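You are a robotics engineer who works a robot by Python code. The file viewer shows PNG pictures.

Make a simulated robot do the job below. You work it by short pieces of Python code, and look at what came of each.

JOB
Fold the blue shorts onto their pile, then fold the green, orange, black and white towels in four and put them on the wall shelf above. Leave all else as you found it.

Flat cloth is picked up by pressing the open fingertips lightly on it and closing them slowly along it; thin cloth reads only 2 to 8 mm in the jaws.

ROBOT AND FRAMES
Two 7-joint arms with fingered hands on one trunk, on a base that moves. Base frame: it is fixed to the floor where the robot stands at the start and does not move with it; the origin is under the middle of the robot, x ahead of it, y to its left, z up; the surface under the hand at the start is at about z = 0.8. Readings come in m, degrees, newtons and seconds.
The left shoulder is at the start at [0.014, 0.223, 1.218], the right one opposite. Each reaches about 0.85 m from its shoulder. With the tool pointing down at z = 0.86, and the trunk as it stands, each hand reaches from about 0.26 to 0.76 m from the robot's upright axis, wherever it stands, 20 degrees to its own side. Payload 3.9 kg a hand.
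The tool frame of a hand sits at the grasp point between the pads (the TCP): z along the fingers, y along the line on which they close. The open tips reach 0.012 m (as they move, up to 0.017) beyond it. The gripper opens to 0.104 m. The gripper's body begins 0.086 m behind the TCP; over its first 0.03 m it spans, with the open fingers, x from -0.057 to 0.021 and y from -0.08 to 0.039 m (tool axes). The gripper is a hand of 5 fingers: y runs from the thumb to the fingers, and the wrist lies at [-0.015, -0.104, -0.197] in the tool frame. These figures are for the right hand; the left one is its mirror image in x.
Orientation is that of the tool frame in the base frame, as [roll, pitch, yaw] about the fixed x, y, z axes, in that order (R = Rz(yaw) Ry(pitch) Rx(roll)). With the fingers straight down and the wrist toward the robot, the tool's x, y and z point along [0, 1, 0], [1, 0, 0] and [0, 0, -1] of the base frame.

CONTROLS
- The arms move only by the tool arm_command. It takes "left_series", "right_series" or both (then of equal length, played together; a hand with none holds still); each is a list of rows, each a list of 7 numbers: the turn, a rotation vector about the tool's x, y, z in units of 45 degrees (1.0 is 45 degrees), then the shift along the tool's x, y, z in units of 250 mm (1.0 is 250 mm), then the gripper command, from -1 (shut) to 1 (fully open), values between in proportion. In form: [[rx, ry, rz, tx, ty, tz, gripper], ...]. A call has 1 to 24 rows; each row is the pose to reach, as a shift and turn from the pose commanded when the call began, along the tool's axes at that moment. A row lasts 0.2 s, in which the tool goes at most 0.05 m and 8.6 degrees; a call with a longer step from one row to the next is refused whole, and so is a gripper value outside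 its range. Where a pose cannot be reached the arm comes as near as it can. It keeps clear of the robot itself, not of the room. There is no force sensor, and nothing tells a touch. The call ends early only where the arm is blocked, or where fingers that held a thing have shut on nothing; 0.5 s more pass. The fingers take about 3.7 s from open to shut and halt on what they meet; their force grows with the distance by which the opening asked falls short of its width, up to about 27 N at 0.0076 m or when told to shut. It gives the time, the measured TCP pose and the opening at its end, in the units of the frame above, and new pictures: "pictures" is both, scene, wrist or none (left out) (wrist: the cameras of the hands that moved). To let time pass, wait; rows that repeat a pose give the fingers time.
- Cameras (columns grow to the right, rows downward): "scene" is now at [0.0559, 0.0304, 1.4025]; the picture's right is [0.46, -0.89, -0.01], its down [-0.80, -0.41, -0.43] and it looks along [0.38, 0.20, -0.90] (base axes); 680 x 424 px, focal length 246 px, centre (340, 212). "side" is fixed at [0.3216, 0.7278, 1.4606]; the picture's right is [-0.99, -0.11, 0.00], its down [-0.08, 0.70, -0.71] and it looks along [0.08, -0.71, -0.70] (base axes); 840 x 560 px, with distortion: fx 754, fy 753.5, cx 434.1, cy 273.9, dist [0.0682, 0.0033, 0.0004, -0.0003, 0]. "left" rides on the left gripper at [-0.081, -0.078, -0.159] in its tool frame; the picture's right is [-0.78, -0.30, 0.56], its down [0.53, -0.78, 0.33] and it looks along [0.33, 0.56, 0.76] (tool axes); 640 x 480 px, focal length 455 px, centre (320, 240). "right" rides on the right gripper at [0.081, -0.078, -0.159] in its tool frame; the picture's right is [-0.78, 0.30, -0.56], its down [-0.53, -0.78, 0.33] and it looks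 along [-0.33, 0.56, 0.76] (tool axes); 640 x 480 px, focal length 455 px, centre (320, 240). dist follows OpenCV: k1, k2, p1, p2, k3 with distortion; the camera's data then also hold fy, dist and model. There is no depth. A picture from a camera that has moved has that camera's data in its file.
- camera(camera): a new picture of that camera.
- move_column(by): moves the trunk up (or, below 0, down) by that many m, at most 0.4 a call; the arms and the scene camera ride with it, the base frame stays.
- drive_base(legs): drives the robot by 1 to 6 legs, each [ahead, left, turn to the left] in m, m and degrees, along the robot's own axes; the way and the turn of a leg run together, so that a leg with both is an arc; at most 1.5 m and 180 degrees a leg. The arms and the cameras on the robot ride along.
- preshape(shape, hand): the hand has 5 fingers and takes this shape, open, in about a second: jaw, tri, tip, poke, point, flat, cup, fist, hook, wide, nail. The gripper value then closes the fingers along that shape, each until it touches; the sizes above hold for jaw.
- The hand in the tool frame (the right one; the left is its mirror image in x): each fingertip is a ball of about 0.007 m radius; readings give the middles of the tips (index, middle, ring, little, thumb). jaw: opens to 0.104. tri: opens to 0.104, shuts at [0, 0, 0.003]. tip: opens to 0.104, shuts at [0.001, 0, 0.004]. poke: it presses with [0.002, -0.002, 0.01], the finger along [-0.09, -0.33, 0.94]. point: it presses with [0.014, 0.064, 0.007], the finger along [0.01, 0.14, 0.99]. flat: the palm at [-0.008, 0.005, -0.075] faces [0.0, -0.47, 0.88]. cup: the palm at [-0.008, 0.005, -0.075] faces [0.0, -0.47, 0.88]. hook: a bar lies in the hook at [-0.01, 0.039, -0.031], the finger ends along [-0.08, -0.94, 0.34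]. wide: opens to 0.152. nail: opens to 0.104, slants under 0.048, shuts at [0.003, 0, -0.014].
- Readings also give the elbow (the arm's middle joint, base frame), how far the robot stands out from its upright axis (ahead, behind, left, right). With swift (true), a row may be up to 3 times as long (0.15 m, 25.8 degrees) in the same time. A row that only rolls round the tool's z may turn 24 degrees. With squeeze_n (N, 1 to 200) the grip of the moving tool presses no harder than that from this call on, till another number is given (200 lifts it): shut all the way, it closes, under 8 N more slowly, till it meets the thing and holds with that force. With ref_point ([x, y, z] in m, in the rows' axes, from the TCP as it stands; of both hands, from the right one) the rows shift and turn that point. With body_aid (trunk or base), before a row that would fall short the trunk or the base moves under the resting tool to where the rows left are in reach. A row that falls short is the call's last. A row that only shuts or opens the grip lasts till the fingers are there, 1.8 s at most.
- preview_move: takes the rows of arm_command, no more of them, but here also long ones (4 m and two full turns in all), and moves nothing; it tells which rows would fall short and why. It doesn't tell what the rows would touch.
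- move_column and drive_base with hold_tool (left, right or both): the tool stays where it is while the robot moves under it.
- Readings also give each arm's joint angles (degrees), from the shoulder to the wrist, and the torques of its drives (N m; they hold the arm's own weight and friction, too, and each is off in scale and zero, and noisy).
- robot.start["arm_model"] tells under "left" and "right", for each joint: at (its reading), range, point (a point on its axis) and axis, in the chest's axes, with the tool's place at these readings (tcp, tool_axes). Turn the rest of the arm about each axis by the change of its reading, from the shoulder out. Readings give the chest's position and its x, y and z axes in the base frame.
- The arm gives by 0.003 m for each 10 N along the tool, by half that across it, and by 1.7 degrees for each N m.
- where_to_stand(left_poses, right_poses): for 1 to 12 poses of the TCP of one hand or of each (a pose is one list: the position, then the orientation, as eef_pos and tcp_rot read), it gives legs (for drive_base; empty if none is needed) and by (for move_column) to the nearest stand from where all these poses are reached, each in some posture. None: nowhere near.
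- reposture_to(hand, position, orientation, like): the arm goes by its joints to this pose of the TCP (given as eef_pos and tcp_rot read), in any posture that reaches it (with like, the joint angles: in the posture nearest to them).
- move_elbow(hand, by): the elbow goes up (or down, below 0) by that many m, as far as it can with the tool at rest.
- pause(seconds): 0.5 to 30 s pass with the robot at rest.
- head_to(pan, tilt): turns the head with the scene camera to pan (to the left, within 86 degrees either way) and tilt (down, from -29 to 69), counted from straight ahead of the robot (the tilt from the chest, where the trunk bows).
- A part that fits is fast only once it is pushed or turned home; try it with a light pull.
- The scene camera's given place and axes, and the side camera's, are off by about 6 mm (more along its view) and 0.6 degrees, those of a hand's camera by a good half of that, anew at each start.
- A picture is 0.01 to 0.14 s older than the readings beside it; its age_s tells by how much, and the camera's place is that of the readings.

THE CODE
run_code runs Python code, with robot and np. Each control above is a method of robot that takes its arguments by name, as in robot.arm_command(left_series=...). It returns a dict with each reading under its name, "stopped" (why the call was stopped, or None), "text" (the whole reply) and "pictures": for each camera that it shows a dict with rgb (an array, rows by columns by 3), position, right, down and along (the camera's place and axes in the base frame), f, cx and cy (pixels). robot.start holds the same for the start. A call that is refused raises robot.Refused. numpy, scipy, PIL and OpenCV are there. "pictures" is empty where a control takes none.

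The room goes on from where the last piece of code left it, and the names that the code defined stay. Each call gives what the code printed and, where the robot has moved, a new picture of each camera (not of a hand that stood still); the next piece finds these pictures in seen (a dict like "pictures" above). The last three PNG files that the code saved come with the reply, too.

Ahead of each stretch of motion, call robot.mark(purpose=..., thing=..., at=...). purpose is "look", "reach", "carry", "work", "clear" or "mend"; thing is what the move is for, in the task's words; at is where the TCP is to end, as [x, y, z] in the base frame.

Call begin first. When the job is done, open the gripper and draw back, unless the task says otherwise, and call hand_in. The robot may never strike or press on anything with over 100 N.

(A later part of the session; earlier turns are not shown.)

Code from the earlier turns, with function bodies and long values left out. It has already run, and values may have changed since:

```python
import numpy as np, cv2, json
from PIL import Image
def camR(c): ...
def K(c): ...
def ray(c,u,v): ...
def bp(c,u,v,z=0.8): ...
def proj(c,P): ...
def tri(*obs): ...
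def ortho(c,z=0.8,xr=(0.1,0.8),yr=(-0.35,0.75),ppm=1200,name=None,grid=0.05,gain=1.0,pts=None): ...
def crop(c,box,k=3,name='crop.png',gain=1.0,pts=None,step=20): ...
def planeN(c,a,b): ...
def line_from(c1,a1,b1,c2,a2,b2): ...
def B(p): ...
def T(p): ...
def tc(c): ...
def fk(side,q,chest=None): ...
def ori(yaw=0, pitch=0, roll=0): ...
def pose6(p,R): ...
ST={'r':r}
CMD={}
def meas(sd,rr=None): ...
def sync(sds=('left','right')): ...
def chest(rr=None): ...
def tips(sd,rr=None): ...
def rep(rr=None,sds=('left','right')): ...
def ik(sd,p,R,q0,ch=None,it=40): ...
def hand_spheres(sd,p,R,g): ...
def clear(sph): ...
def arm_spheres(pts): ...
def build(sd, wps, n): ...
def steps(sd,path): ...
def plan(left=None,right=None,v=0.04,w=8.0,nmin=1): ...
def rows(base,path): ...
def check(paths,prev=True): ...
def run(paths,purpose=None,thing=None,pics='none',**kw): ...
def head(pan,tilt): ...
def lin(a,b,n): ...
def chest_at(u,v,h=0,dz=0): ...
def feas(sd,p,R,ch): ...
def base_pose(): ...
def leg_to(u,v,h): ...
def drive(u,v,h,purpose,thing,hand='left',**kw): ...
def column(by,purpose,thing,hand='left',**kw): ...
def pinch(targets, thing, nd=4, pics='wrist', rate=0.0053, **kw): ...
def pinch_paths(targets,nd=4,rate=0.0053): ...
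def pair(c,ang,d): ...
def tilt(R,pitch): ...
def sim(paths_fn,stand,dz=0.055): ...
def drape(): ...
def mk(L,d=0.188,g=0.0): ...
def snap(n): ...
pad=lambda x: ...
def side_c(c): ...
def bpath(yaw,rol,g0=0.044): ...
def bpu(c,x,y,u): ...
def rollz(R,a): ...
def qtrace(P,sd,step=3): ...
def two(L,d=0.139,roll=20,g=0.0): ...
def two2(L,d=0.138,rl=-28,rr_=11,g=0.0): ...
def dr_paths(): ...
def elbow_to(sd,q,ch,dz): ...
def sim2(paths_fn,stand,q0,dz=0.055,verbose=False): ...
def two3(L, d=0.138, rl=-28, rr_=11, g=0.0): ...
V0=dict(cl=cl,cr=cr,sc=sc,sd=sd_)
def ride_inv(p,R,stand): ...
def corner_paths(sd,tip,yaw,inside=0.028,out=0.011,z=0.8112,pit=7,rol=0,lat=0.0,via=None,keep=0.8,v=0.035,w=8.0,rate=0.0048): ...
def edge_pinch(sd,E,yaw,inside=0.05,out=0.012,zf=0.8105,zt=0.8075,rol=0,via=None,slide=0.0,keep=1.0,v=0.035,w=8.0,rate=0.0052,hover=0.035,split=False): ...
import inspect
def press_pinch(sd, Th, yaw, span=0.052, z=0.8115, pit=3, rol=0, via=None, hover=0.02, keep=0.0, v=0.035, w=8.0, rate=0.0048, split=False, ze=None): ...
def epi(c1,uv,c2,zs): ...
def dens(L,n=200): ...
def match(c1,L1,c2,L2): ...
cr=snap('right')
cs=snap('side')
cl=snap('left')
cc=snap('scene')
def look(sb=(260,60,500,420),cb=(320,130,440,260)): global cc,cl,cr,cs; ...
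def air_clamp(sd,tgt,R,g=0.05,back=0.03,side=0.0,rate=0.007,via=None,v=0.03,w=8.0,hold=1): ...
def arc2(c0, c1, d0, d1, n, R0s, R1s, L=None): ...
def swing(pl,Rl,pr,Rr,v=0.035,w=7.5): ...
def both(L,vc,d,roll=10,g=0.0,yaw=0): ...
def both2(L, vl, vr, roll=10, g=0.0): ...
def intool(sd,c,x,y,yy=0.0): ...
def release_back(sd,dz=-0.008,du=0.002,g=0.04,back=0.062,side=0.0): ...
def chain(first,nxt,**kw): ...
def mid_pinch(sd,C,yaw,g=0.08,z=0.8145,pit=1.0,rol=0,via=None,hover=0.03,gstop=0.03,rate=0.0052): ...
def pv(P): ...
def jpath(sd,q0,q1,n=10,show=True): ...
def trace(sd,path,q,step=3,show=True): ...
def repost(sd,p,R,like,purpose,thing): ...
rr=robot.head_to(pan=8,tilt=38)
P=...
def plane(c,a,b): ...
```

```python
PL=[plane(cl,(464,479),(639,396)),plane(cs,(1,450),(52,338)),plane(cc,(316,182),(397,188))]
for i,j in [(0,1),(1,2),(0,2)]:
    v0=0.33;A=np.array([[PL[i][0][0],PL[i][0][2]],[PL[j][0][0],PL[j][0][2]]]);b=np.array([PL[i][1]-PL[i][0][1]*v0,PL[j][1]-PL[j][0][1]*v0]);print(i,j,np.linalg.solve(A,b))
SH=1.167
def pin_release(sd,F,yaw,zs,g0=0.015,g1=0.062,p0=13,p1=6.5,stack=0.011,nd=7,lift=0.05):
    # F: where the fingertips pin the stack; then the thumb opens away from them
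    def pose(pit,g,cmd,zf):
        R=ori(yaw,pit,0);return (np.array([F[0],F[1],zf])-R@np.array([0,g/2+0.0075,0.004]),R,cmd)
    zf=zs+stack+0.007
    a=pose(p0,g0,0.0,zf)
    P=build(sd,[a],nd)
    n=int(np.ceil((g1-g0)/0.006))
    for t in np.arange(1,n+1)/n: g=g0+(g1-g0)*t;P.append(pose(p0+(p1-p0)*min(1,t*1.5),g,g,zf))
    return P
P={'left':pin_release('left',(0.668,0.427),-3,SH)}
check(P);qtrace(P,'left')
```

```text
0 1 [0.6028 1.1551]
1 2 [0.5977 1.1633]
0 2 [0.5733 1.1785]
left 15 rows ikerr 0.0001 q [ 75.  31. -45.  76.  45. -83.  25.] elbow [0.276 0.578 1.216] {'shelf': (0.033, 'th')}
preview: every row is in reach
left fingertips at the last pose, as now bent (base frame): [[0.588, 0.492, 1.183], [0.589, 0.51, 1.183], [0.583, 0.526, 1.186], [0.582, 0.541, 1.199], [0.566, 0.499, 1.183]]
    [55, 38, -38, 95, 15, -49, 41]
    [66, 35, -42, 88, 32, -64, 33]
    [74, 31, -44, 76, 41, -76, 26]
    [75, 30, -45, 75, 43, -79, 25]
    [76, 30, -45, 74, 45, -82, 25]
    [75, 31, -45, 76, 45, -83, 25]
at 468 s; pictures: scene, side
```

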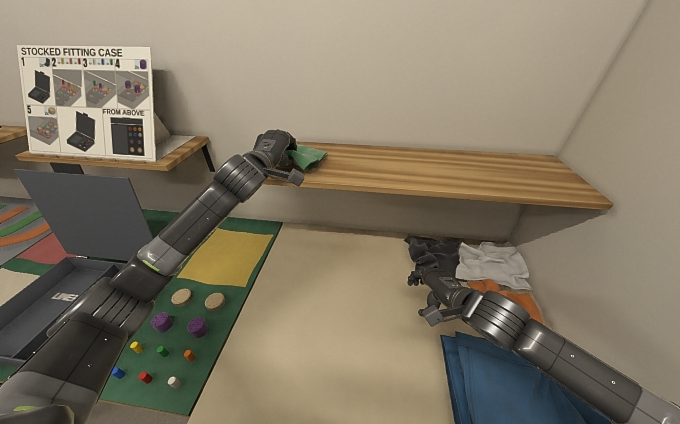

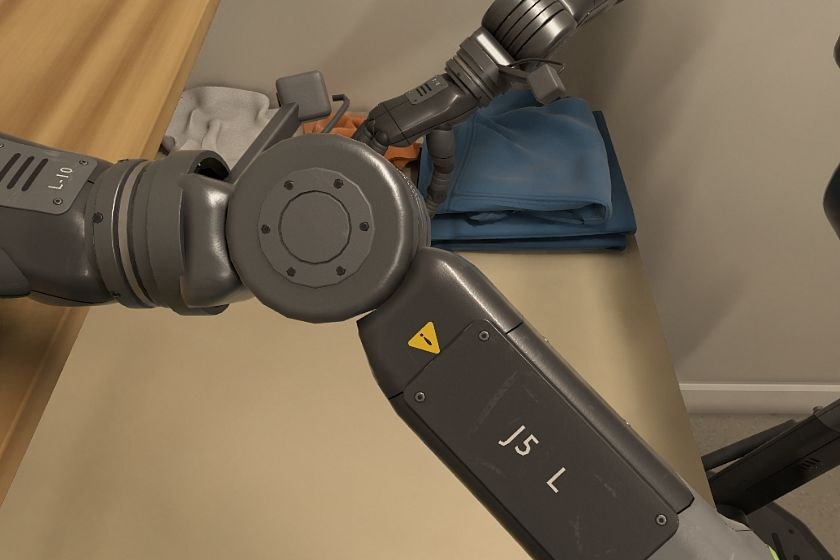

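```python
PP=pin_release('left',(0.672,0.427),-3,1.166)
run({'left':PP[:7]},'carry','green towel');rep(sds=['left']);print(tips('left'))
look(sb=None,cb=(240,90,380,210));Image.fromarray(cl['rgb']).save('b.png')
```

```text
t 470.0 stopped None base [-0.0154  0.1982] 0.2 chest [-0.0464  0.1988  1.2744]
  left p [0.6559 0.4252 1.1914] err [-0.0006 -0.0026  0.0069] rot err 0.6 gap 0.0136 elbow [0.2759 0.5747 1.21  ]
    q [74.3, 30.2, -44.4, 75.6, 40.9, -75.6, 25.9] tq [17.56, 0.22, 2.26, 1.79, 0.64, -0.52, -0.02]
[[0.668  0.4185 1.1908]
 [0.6711 0.4364 1.1916]
 [0.6678 0.4514 1.1932]
 [0.667  0.4675 1.206 ]
 [0.6471 0.4268 1.1872]]
at 470 s; pictures: scene, left, side, c.png, b.png
```

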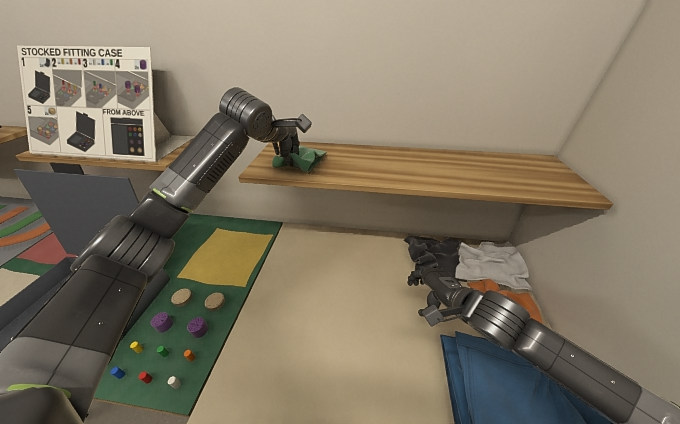

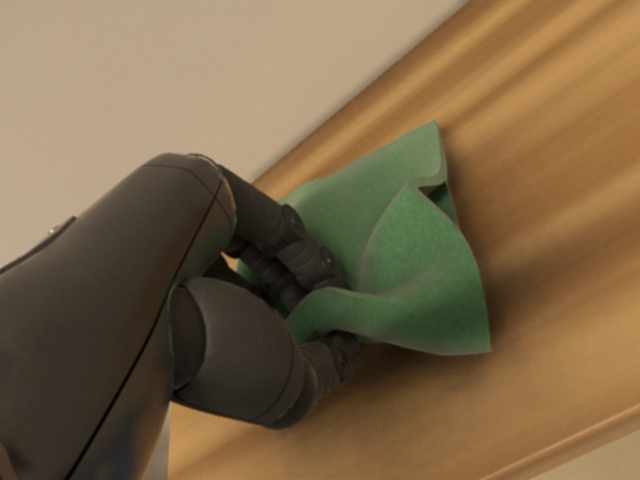

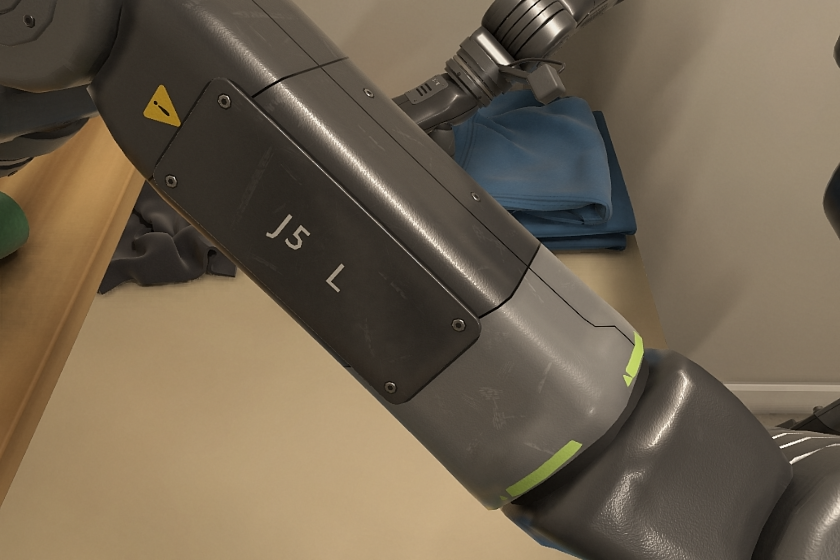

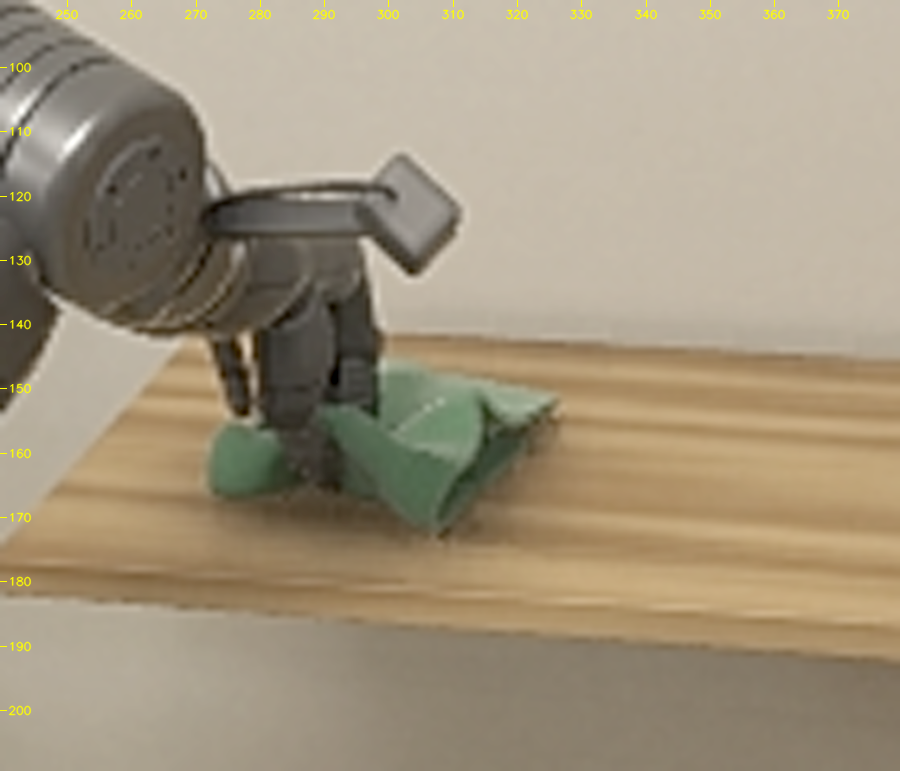

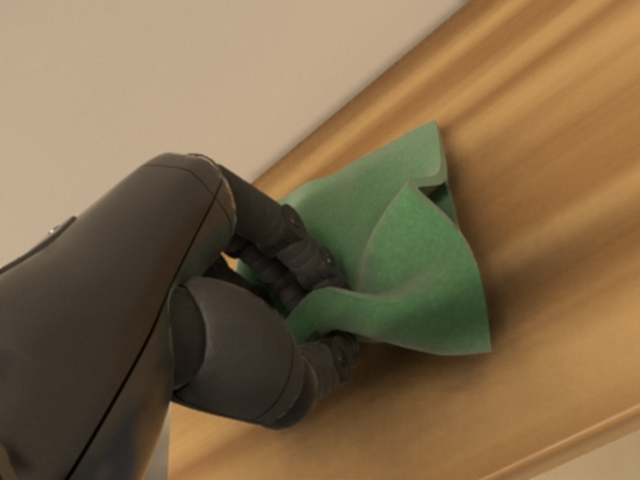

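```python
P={'left':[(p+[0,0,0.0052],R,g) for p,R,g in PP[7:]]}
run(P,'clear','green towel');rep(sds=['left']);print(tips('left'))
look(sb=None,cb=(240,90,380,210));Image.fromarray(cl['rgb']).save('b.png')
```

```text
t 472.2 stopped None base [-0.0154  0.1982] 0.2 chest [-0.0459  0.1993  1.2744]
  left p [0.6321 0.4269 1.1903] err [-0.0012 -0.0022  0.0015] rot err 0.3 gap 0.0665 elbow [0.278  0.5755 1.219 ]
    q [76.0, 30.2, -44.2, 75.8, 44.6, -83.4, 25.1] tq [23.2, 1.79, 5.47, 3.24, -0.44, 0.75, -0.02]
[[0.676  0.4185 1.1921]
 [0.6773 0.4361 1.1916]
 [0.6763 0.4514 1.1955]
 [0.6725 0.4667 1.2067]
 [0.5932 0.4291 1.1824]]
at 472 s; pictures: scene, left, side, c.png, b.png
```

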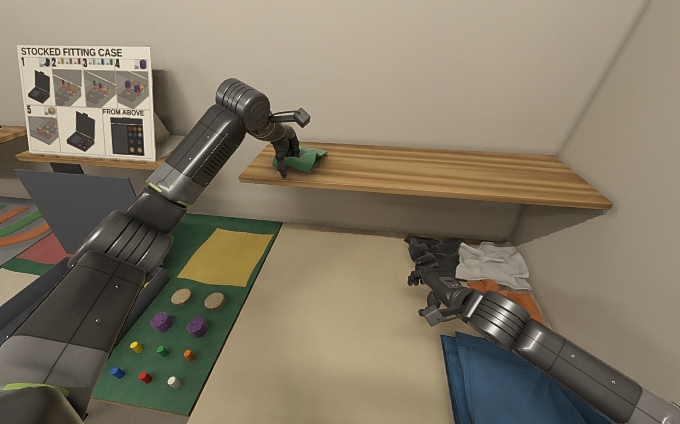

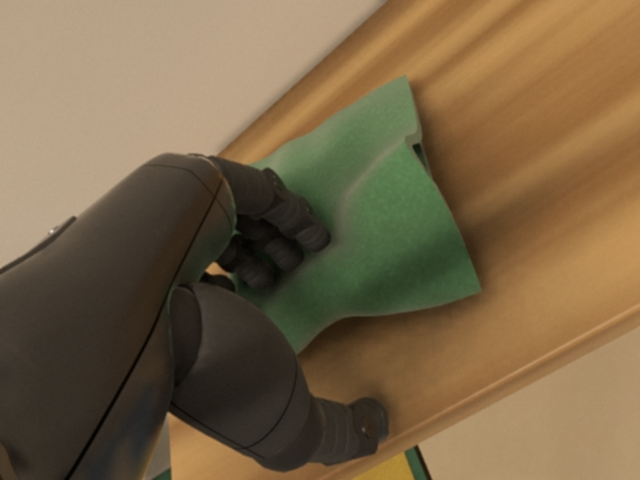

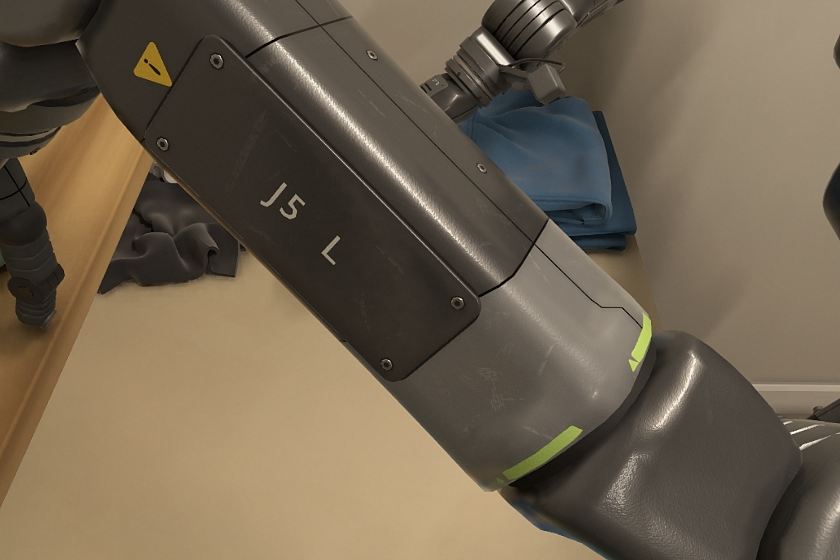

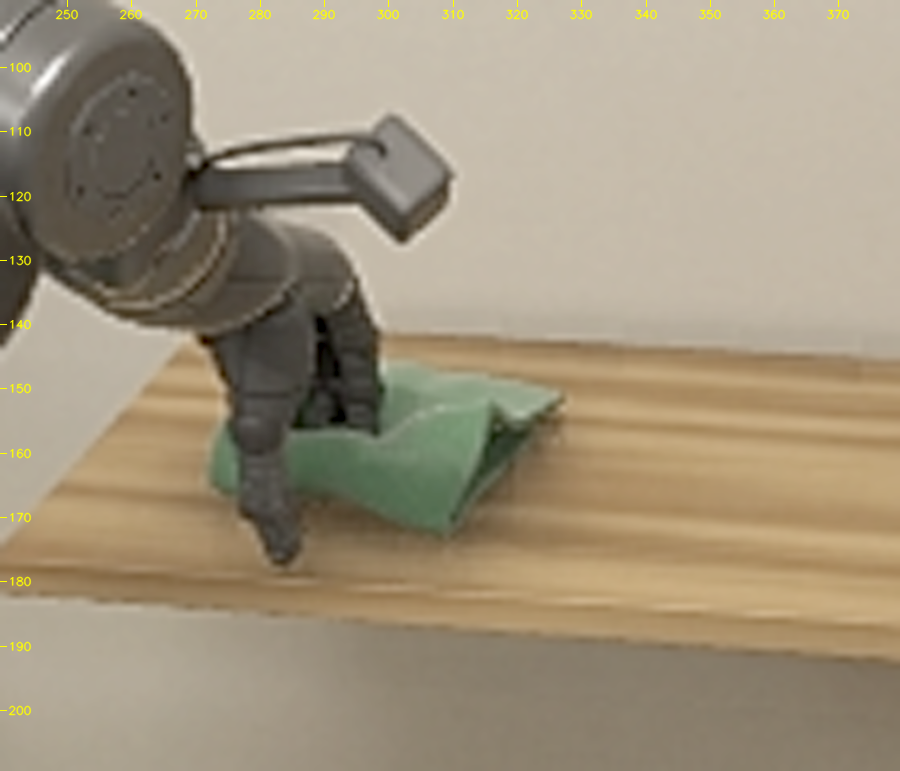

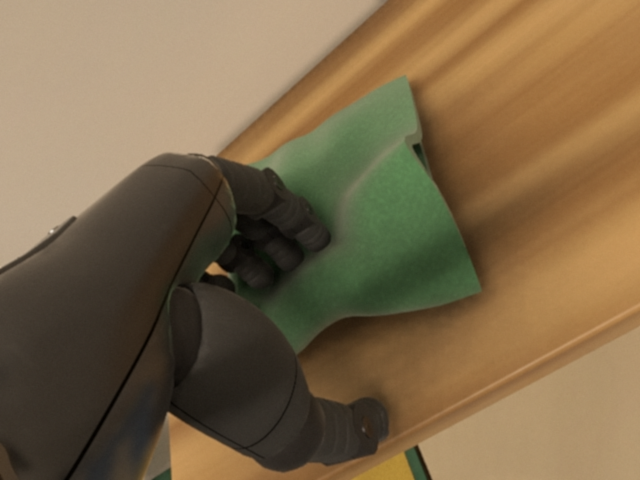

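```python
p,R,g=CMD['left']
P=plan(left=[(p+[-0.002,0,0.03],R,g),(p+[-0.03,0,0.075],ori(-3,14,0),g)],v=0.03)
run(P,'clear','green towel');rep(sds=['left'])
look(sb=None,cb=(240,90,380,210));ortho(cl,1.18,(0.58,0.82),(0.30,0.56),3400,'b.png',grid=0.02,gain=1.4);
```

```text
t 473.6 stopped None base [-0.0154  0.1982] 0.2 chest [-0.0457  0.1996  1.2743]
  left p [0.6019 0.4272 1.264 ] err [-0.0015 -0.0018  0.0002] rot err 0.3 gap 0.0627 elbow [0.2693 0.5956 1.239 ]
    q [79.7, 34.2, -42.4, 86.6, 45.2, -87.7, 29.4] tq [24.22, 0.22, 6.03, 2.41, -0.5, 1.24, 0.05]
at 474 s; pictures: scene, left, side, c.png, b.png
```

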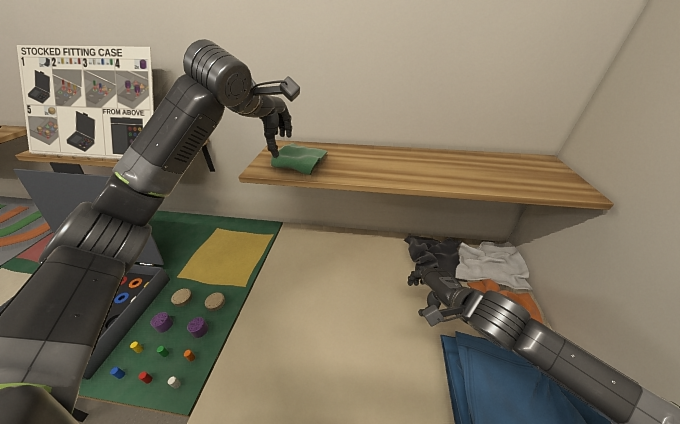

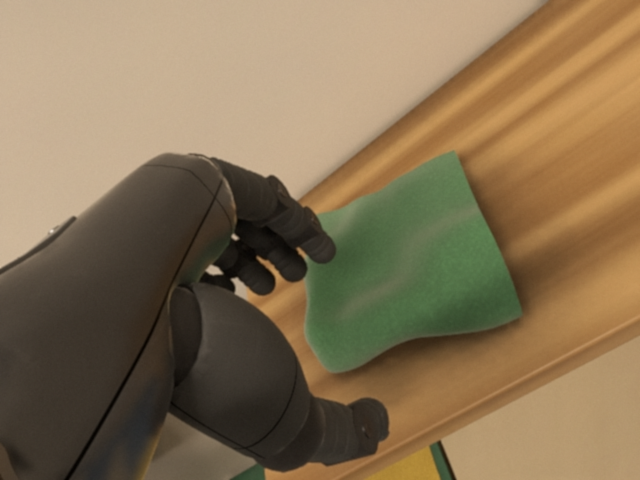

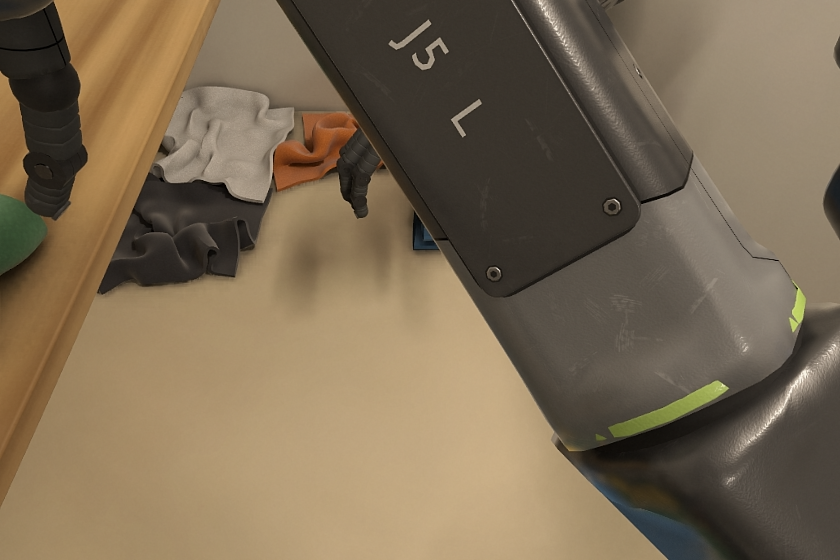

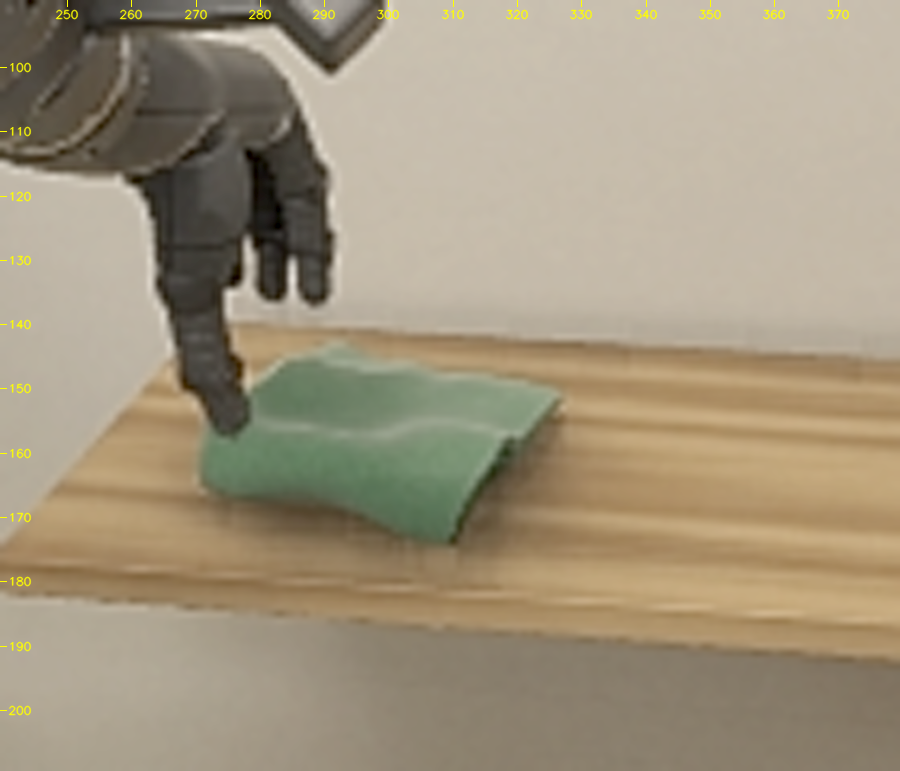

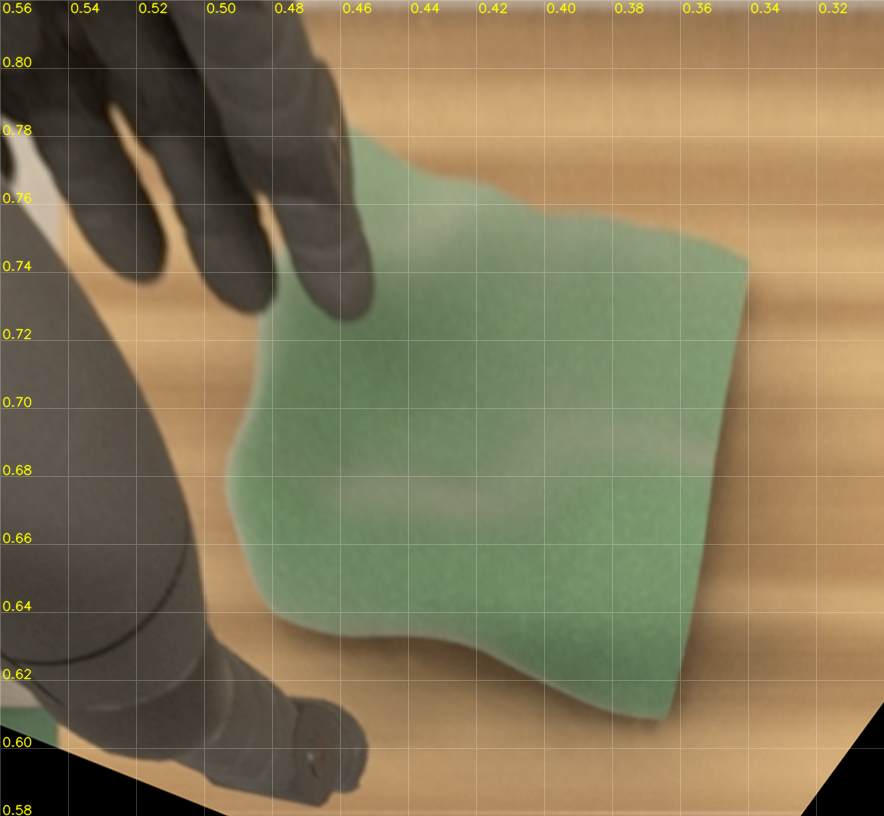

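```python
rr=robot.head_to(pan=0,tilt=48);ST['r']=rr
look(None,None)
V1={'cs':cs,'cc':cc,'cr':cr}
crop(cc,(340,170,520,330),5,'a.png',gain=1.4);Image.fromarray(cr['rgb']).save('b.png')
for k in V0: print(k,type(V0[k]))
```

```text
cl <class 'dict'>
cr <class 'dict'>
sc <class 'dict'>
sd <class 'dict'>
at 475 s; pictures: scene, side, a.png, b.png
```

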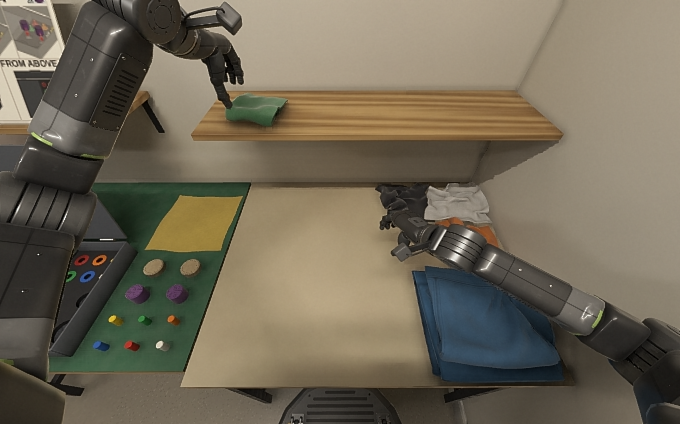

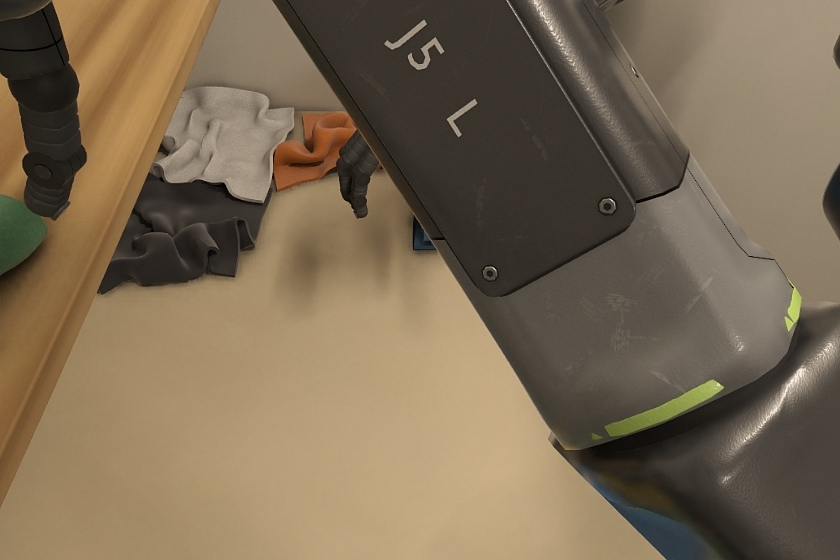

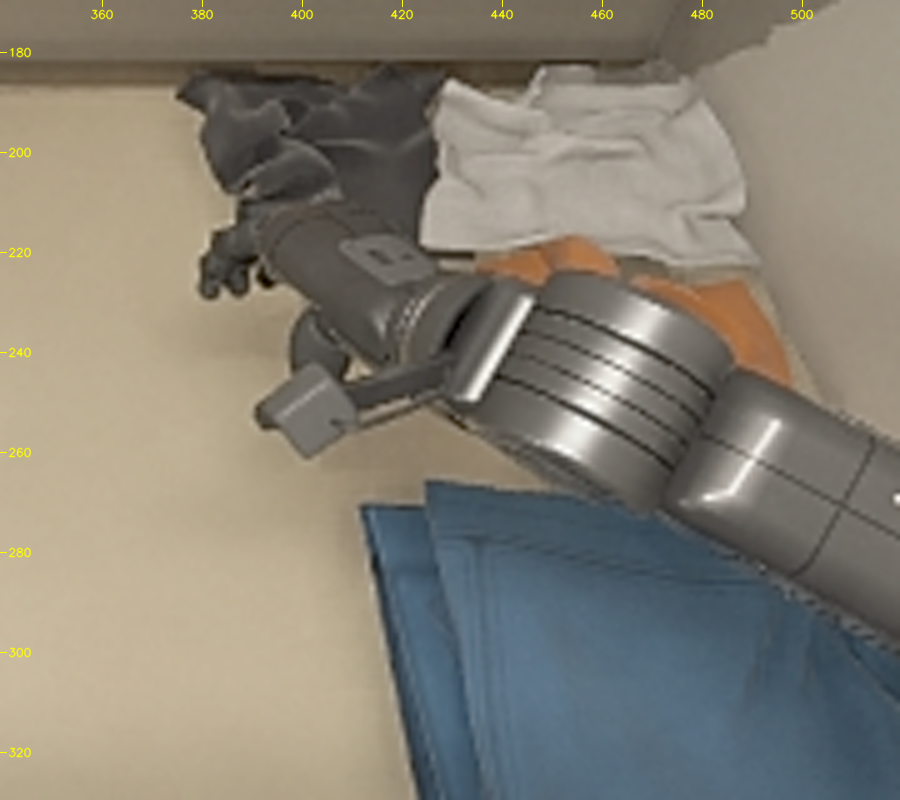

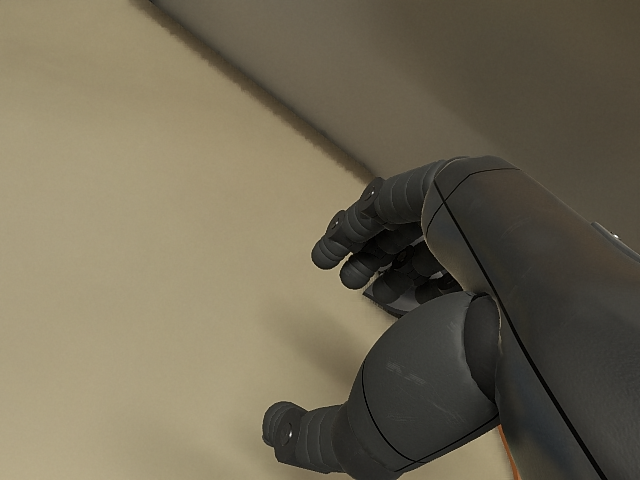

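```python
P=plan(left=[((0.50,0.425,1.24),ori(-3,22,-8),0.06),((0.45,0.42,1.12),ori(0,18,-35),0.055),((0.43,0.38,1.02),ori(5,8,-62),0.05)],right=[((0.50,-0.04,0.94),ori(5,12,3),0.062),((0.565,-0.15,0.90),ori(-3,6,0),0.066)],v=0.035)
check(P);qtrace(P,'right');qtrace(P,'left')
q=ST['r']['right_joint angles'];q2=elbow_to('right',q,chest(),-0.09);print(q2.round(0),fk('right',q2,chest())[2][3]);trace('right',P['right'],q2)
```

```text
left 16 rows ikerr 0.0000 q [  4.  53. -17. 113.  85. -25.  31.] elbow [0.026 0.68  1.075] {'cam': (0.064, 'fore')}
right 16 rows ikerr 0.0003 q [ 44.  50. -53.  82.  38. -48.  37.] elbow [ 0.158 -0.263  1.121] {'wall': (0.002, 'elbow')}
hand-hand (np.float64(0.3595474610673476), 'cam', 'cam')
preview: every row is in reach
left fingertips at the last pose, as now bent (base frame): [[0.42, 0.427, 1.029], [0.42, 0.436, 1.014], [0.421, 0.447, 1.002], [0.419, 0.465, 0.995], [0.345, 0.416, 1.013]]
right fingertips at the last pose, as now bent (base frame): [[0.615, -0.075, 0.897], [0.615, -0.092, 0.897], [0.617, -0.109, 0.901], [0.619, -0.123, 0.913], [0.541, -0.086, 0.891]]
    [33, 49, -53, 118, 23, -52, 53]
    [34, 51, -52, 115, 25, -53, 52]
    [36, 52, -51, 109, 26, -53, 51]
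    [39, 53, -52, 101, 31, -52, 47]
    [42, 52, -52, 90, 35, -50, 41]
    [44, 50, -53, 82, 38, -48, 37]
    [77, 37, -41, 92, 46, -88, 32]
    [67, 46, -34, 112, 49, -86, 41]
    [48, 56, -24, 123, 55, -72, 48]
    [19, 62, -14, 123, 62, -45, 47]
    [7, 58, -14, 118, 72, -31, 42]
    [4, 53, -17, 113, 85, -25, 31]
[ 13.  29. -24. 119.  24. -63.  25.] [ 0.0738 -0.1771  0.9958]
    [13, 30, -24, 118, 25, -63, 24] [ 0.08 -0.18  1.  ]
    [15, 31, -21, 115, 25, -64, 24] [ 0.08 -0.19  1.01]
    [17, 33, -20, 109, 24, -64, 24] [ 0.09 -0.2   1.01]
    [21, 34, -19, 101, 26, -63, 22] [ 0.11 -0.2   1.03]
    [25, 35, -18, 90, 28, -61, 18] [ 0.13 -0.2   1.04]
    [29, 34, -19, 82, 28, -59, 16] [ 0.14 -0.2   1.04]
 err 0.0003 {'wall': (0.073, 'elbow'), 'pile': (0.069, 'elbow')}
at 475 s; pictures: scene, side
```

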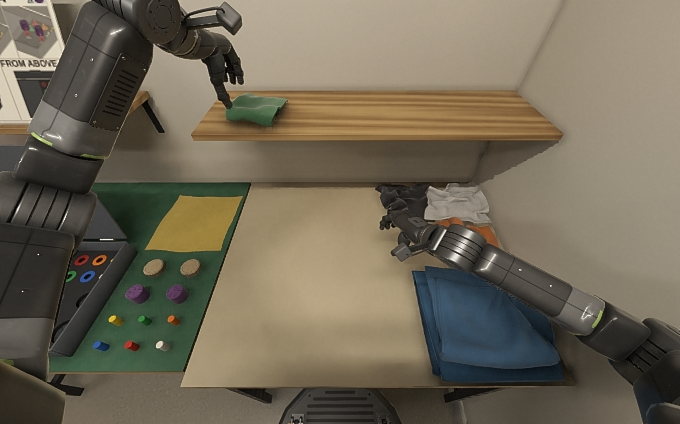

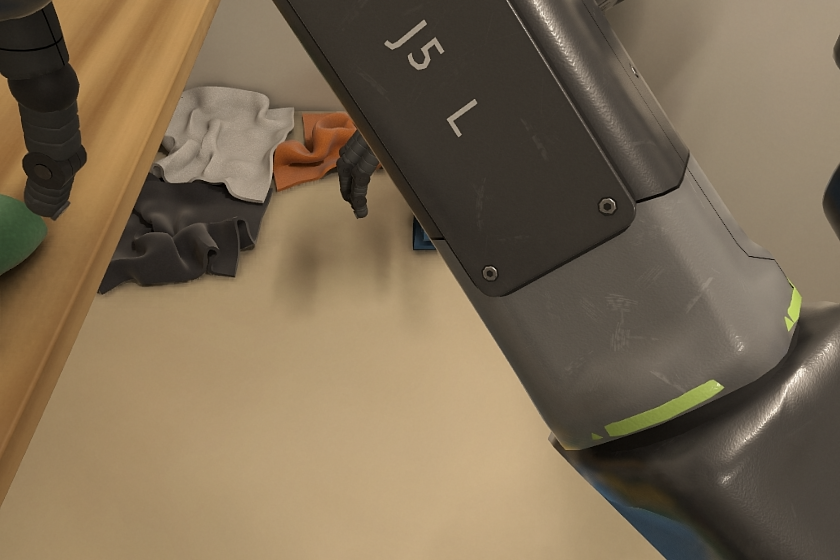

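```python
robot.mark(purpose='reach',thing='orange towel',at=[float(x) for x in B((0.565,-0.15,0.90)).round(4)])
rr=robot.move_elbow(hand='right',by=-0.08);ST['r']=rr;rep(sds=['right'])
check(P,prev=False)
run(P,'reach','orange towel',main='right');rep()
look(sb=(250,90,450,230),cb=None);ortho(cr,0.806,(0.42,0.70),(-0.34,-0.06),3200,'b.png',grid=0.02,gain=1.4,pts=list(tips('right')));
```

```text
t 475.9 stopped None base [-0.0154  0.1982] 0.2 chest [-0.0458  0.2     1.275 ]
  right p [0.4406 0.0694 0.9484] err [ 0.0006 -0.0006 -0.0016] rot err 0.4 gap 0.0588 elbow [ 0.0833 -0.1991  1.014 ]
    q [15.4, 34.1, -28.8, 118.6, 25.3, -60.0, 29.8] tq [8.17, 3.2, 4.66, 5.14, -0.4, 0.82, -0.07]
left 16 rows ikerr 0.0000 q [  4.  53. -18. 112.  85. -25.  31.] elbow [0.027 0.681 1.076] {'cam': (0.064, 'fore')}
right 16 rows ikerr 0.0003 q [ 31.  38. -25.  81.  31. -57.  20.] elbow [ 0.144 -0.217  1.057] {'wall': (0.056, 'elbow')}
hand-hand (np.float64(0.3595474610673476), 'cam', 'cam')
t 479.8 stopped None base [-0.0154  0.1982] 0.2 chest [-0.0468  0.1999  1.2752]
  left p [0.4287 0.3792 1.0203] err [-0.0013 -0.0008  0.0003] rot err 0.3 gap 0.0494 elbow [0.0246 0.6808 1.075 ]
    q [3.6, 53.0, -17.4, 113.1, 83.8, -24.5, 31.9] tq [11.24, 12.36, 6.4, 6.09, 0.11, 1.27, 0.02]
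  right p [ 0.5643 -0.151   0.8973] err [-0.0007 -0.001  -0.0027] rot err 0.1 gap 0.065 elbow [ 0.1418 -0.216   1.057 ]
    q [30.4, 37.5, -24.4, 81.2, 30.7, -56.7, 19.6] tq [13.03, 6.31, 5.42, 5.44, -0.31, 0.66, 0.02]
at 480 s; pictures: scene, right, left, side, a.png, b.png
```

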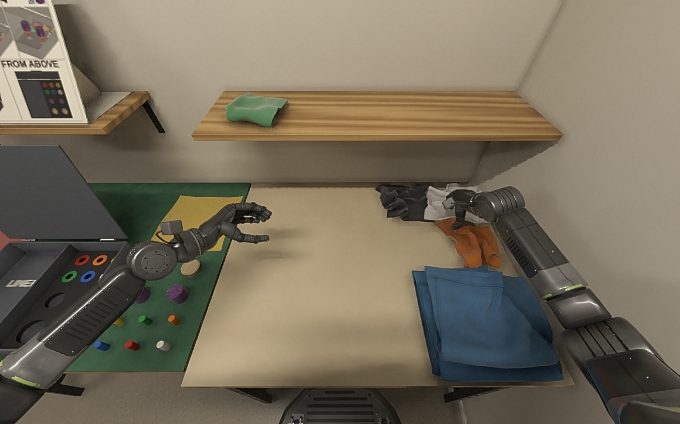

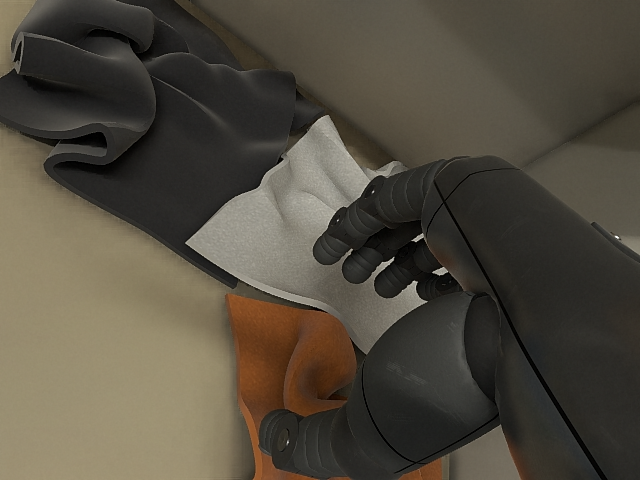

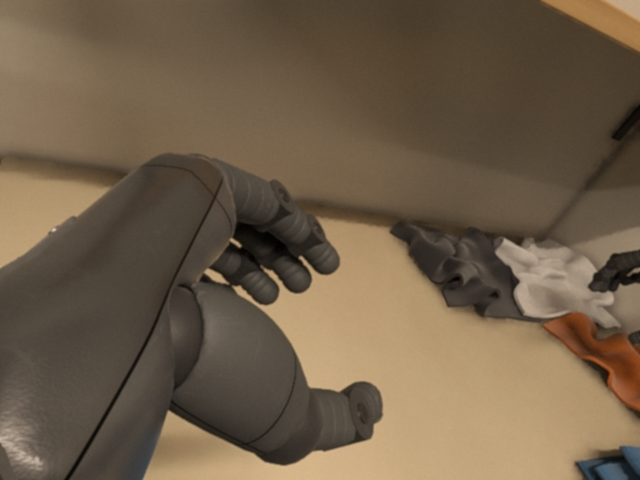

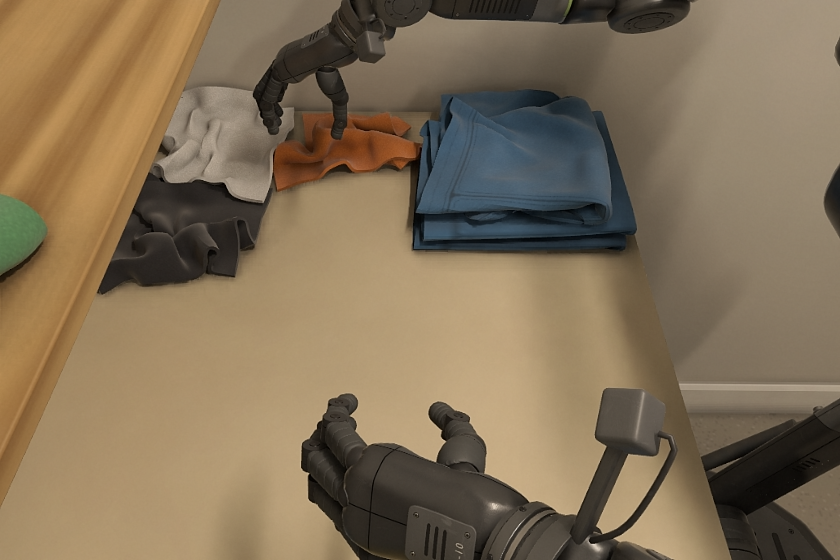

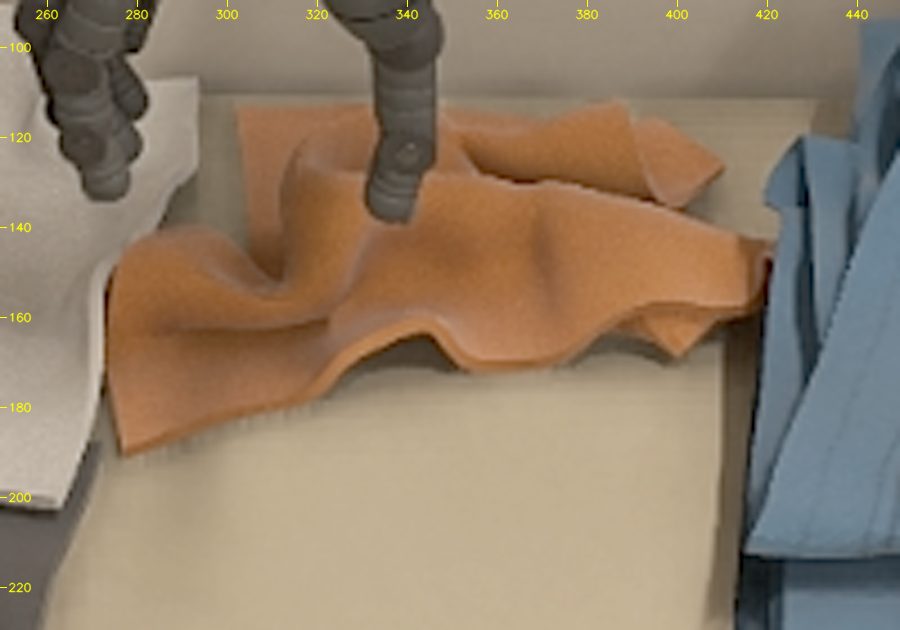

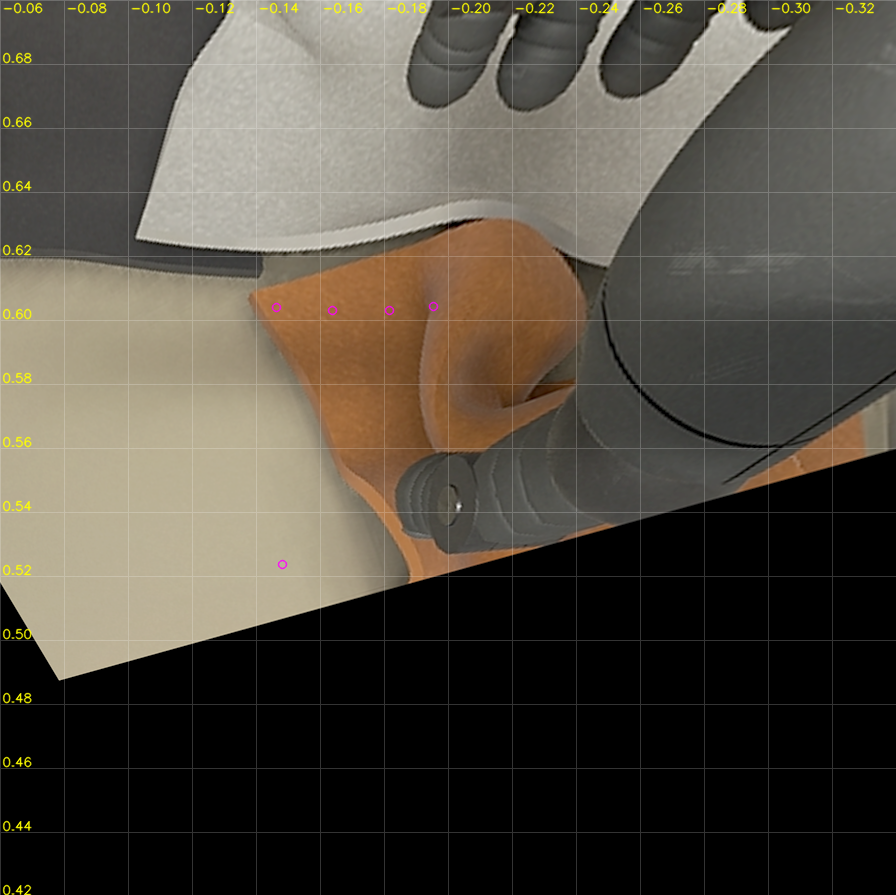

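```python
P=press_pinch('right',(0.522,-0.188),21,span=0.081,z=0.8112,pit=1.0,rol=-4,hover=0.035,rate=0.0052,ze=0.8122)
P={'right':P[:-1]};check(P,prev=False)
run(P,'reach','orange towel',squeeze_n=12);rep(sds=['right'])
look(sb=(250,90,450,230),cb=None);
```

```text
right 21 rows ikerr 0.0002 q [ 35.  37. -32.  58.  58. -45. -26.] elbow [ 0.162 -0.21   1.066] {'table': (0.043, 'f'), 'wall': (0.053, 'elbow'), 'pile': (0.052, 'cam')}
t 486.6 stopped None base [-0.0154  0.1982] 0.2 chest [-0.0469  0.2003  1.2752]
  right p [ 0.5617 -0.1731  0.8138] err [0.0019 0.0004 0.0016] rot err 0.6 gap 0.0153 elbow [ 0.1616 -0.2103  1.065 ]
    q [35.1, 36.5, -30.7, 58.2, 58.2, -44.7, -26.0] tq [8.81, 6.2, 2.79, 2.99, -0.13, -0.36, -0.09]
at 487 s; pictures: scene, right, side, a.png
```

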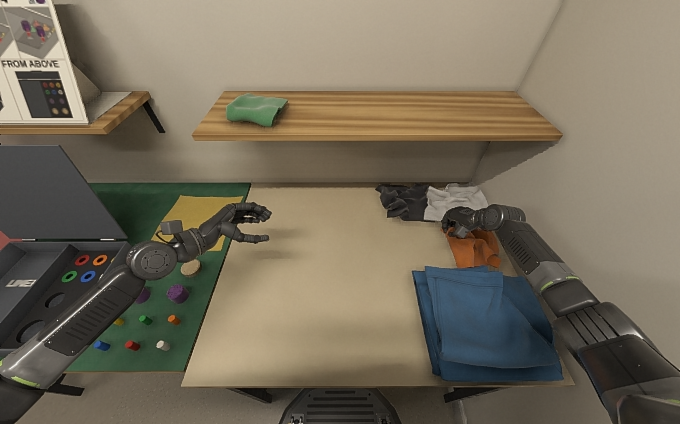

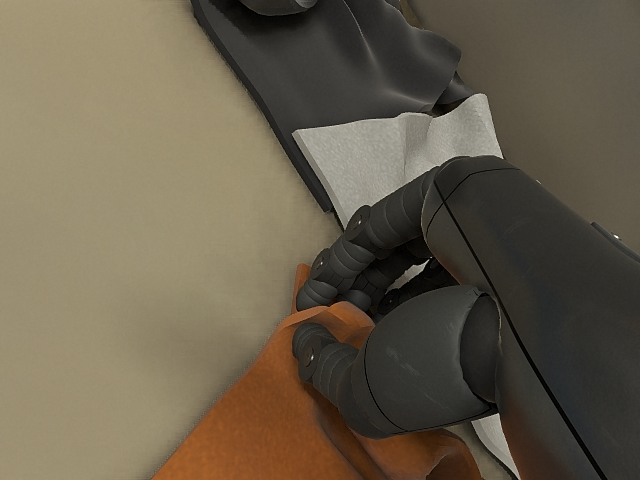

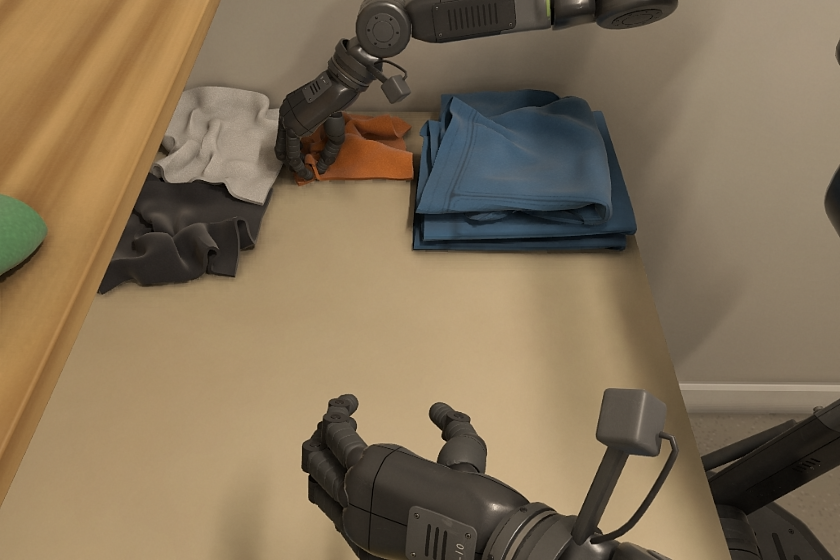

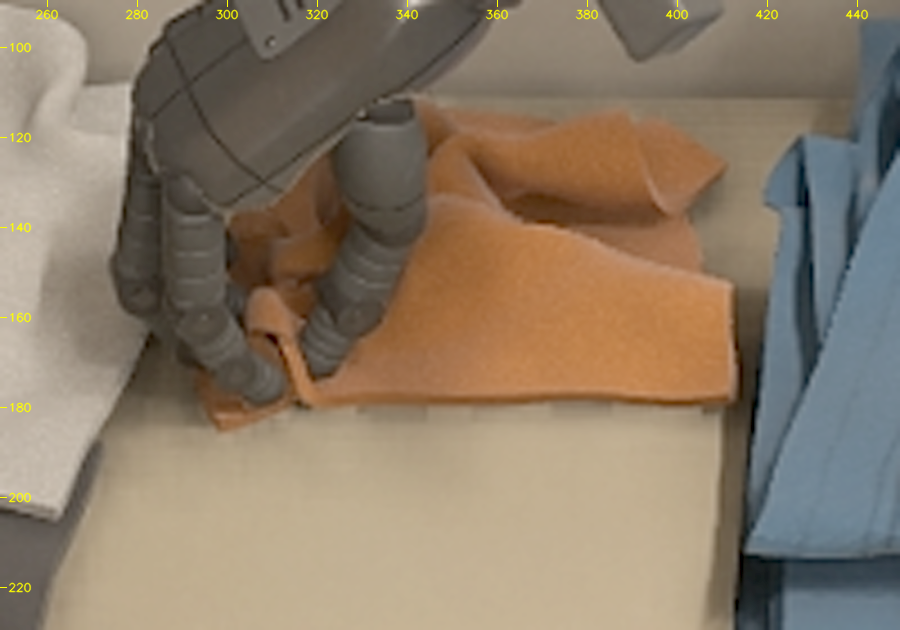

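```python
Pall=plan(right=[((0.555,-0.165,0.88),ori(18,3,-2),0.0),((0.525,-0.10,1.0),ori(8,8,6),0.0),((0.49,0.03,1.10),ori(-3,12,14),0.0),((0.46,0.17,1.14),ori(-10,12,18),0.0)],v=0.036)
check(Pall,prev=False);qtrace(Pall,'right')
run({'right':Pall['right'][:5]},'carry','orange towel');rep(sds=['right'])
look(sb=(230,50,450,230),cb=None);
```

```text
right 20 rows ikerr 0.0002 q [  51.   14.  -42.  120.   15. -105.   66.] elbow [ 0.251 -0.09   1.087] {'table': (0.058, 'f'), 'shelf': (0.051, 'knuckle'), 'wall': (0.024, 'elbow'), 'pile': (0.066, 'cam')}
    [35, 38, -31, 61, 57, -46, -23]
    [34, 42, -29, 73, 55, -52, -12]
    [32, 46, -25, 90, 51, -60, 7]
    [33, 45, -22, 106, 44, -70, 27]
    [39, 37, -26, 117, 34, -84, 44]
    [46, 26, -33, 122, 25, -96, 56]
    [50, 17, -41, 121, 17, -104, 64]
    [51, 14, -42, 120, 15, -105, 66]
t 488.3 stopped None base [-0.0154  0.1982] 0.2 chest [-0.0464  0.1997  1.2752]
  right p [ 0.5506 -0.1581  0.9041] err [-0.0002 -0.0011 -0.0029] rot err 0.3 gap 0.0087 elbow [ 0.1397 -0.242   1.08  ]
    q [32.8, 43.4, -26.7, 77.8, 54.2, -54.3, -7.0] tq [12.84, 6.63, 5.56, 4.39, 0.11, 0.83, -0.04]
at 489 s; pictures: scene, right, side, a.png
```

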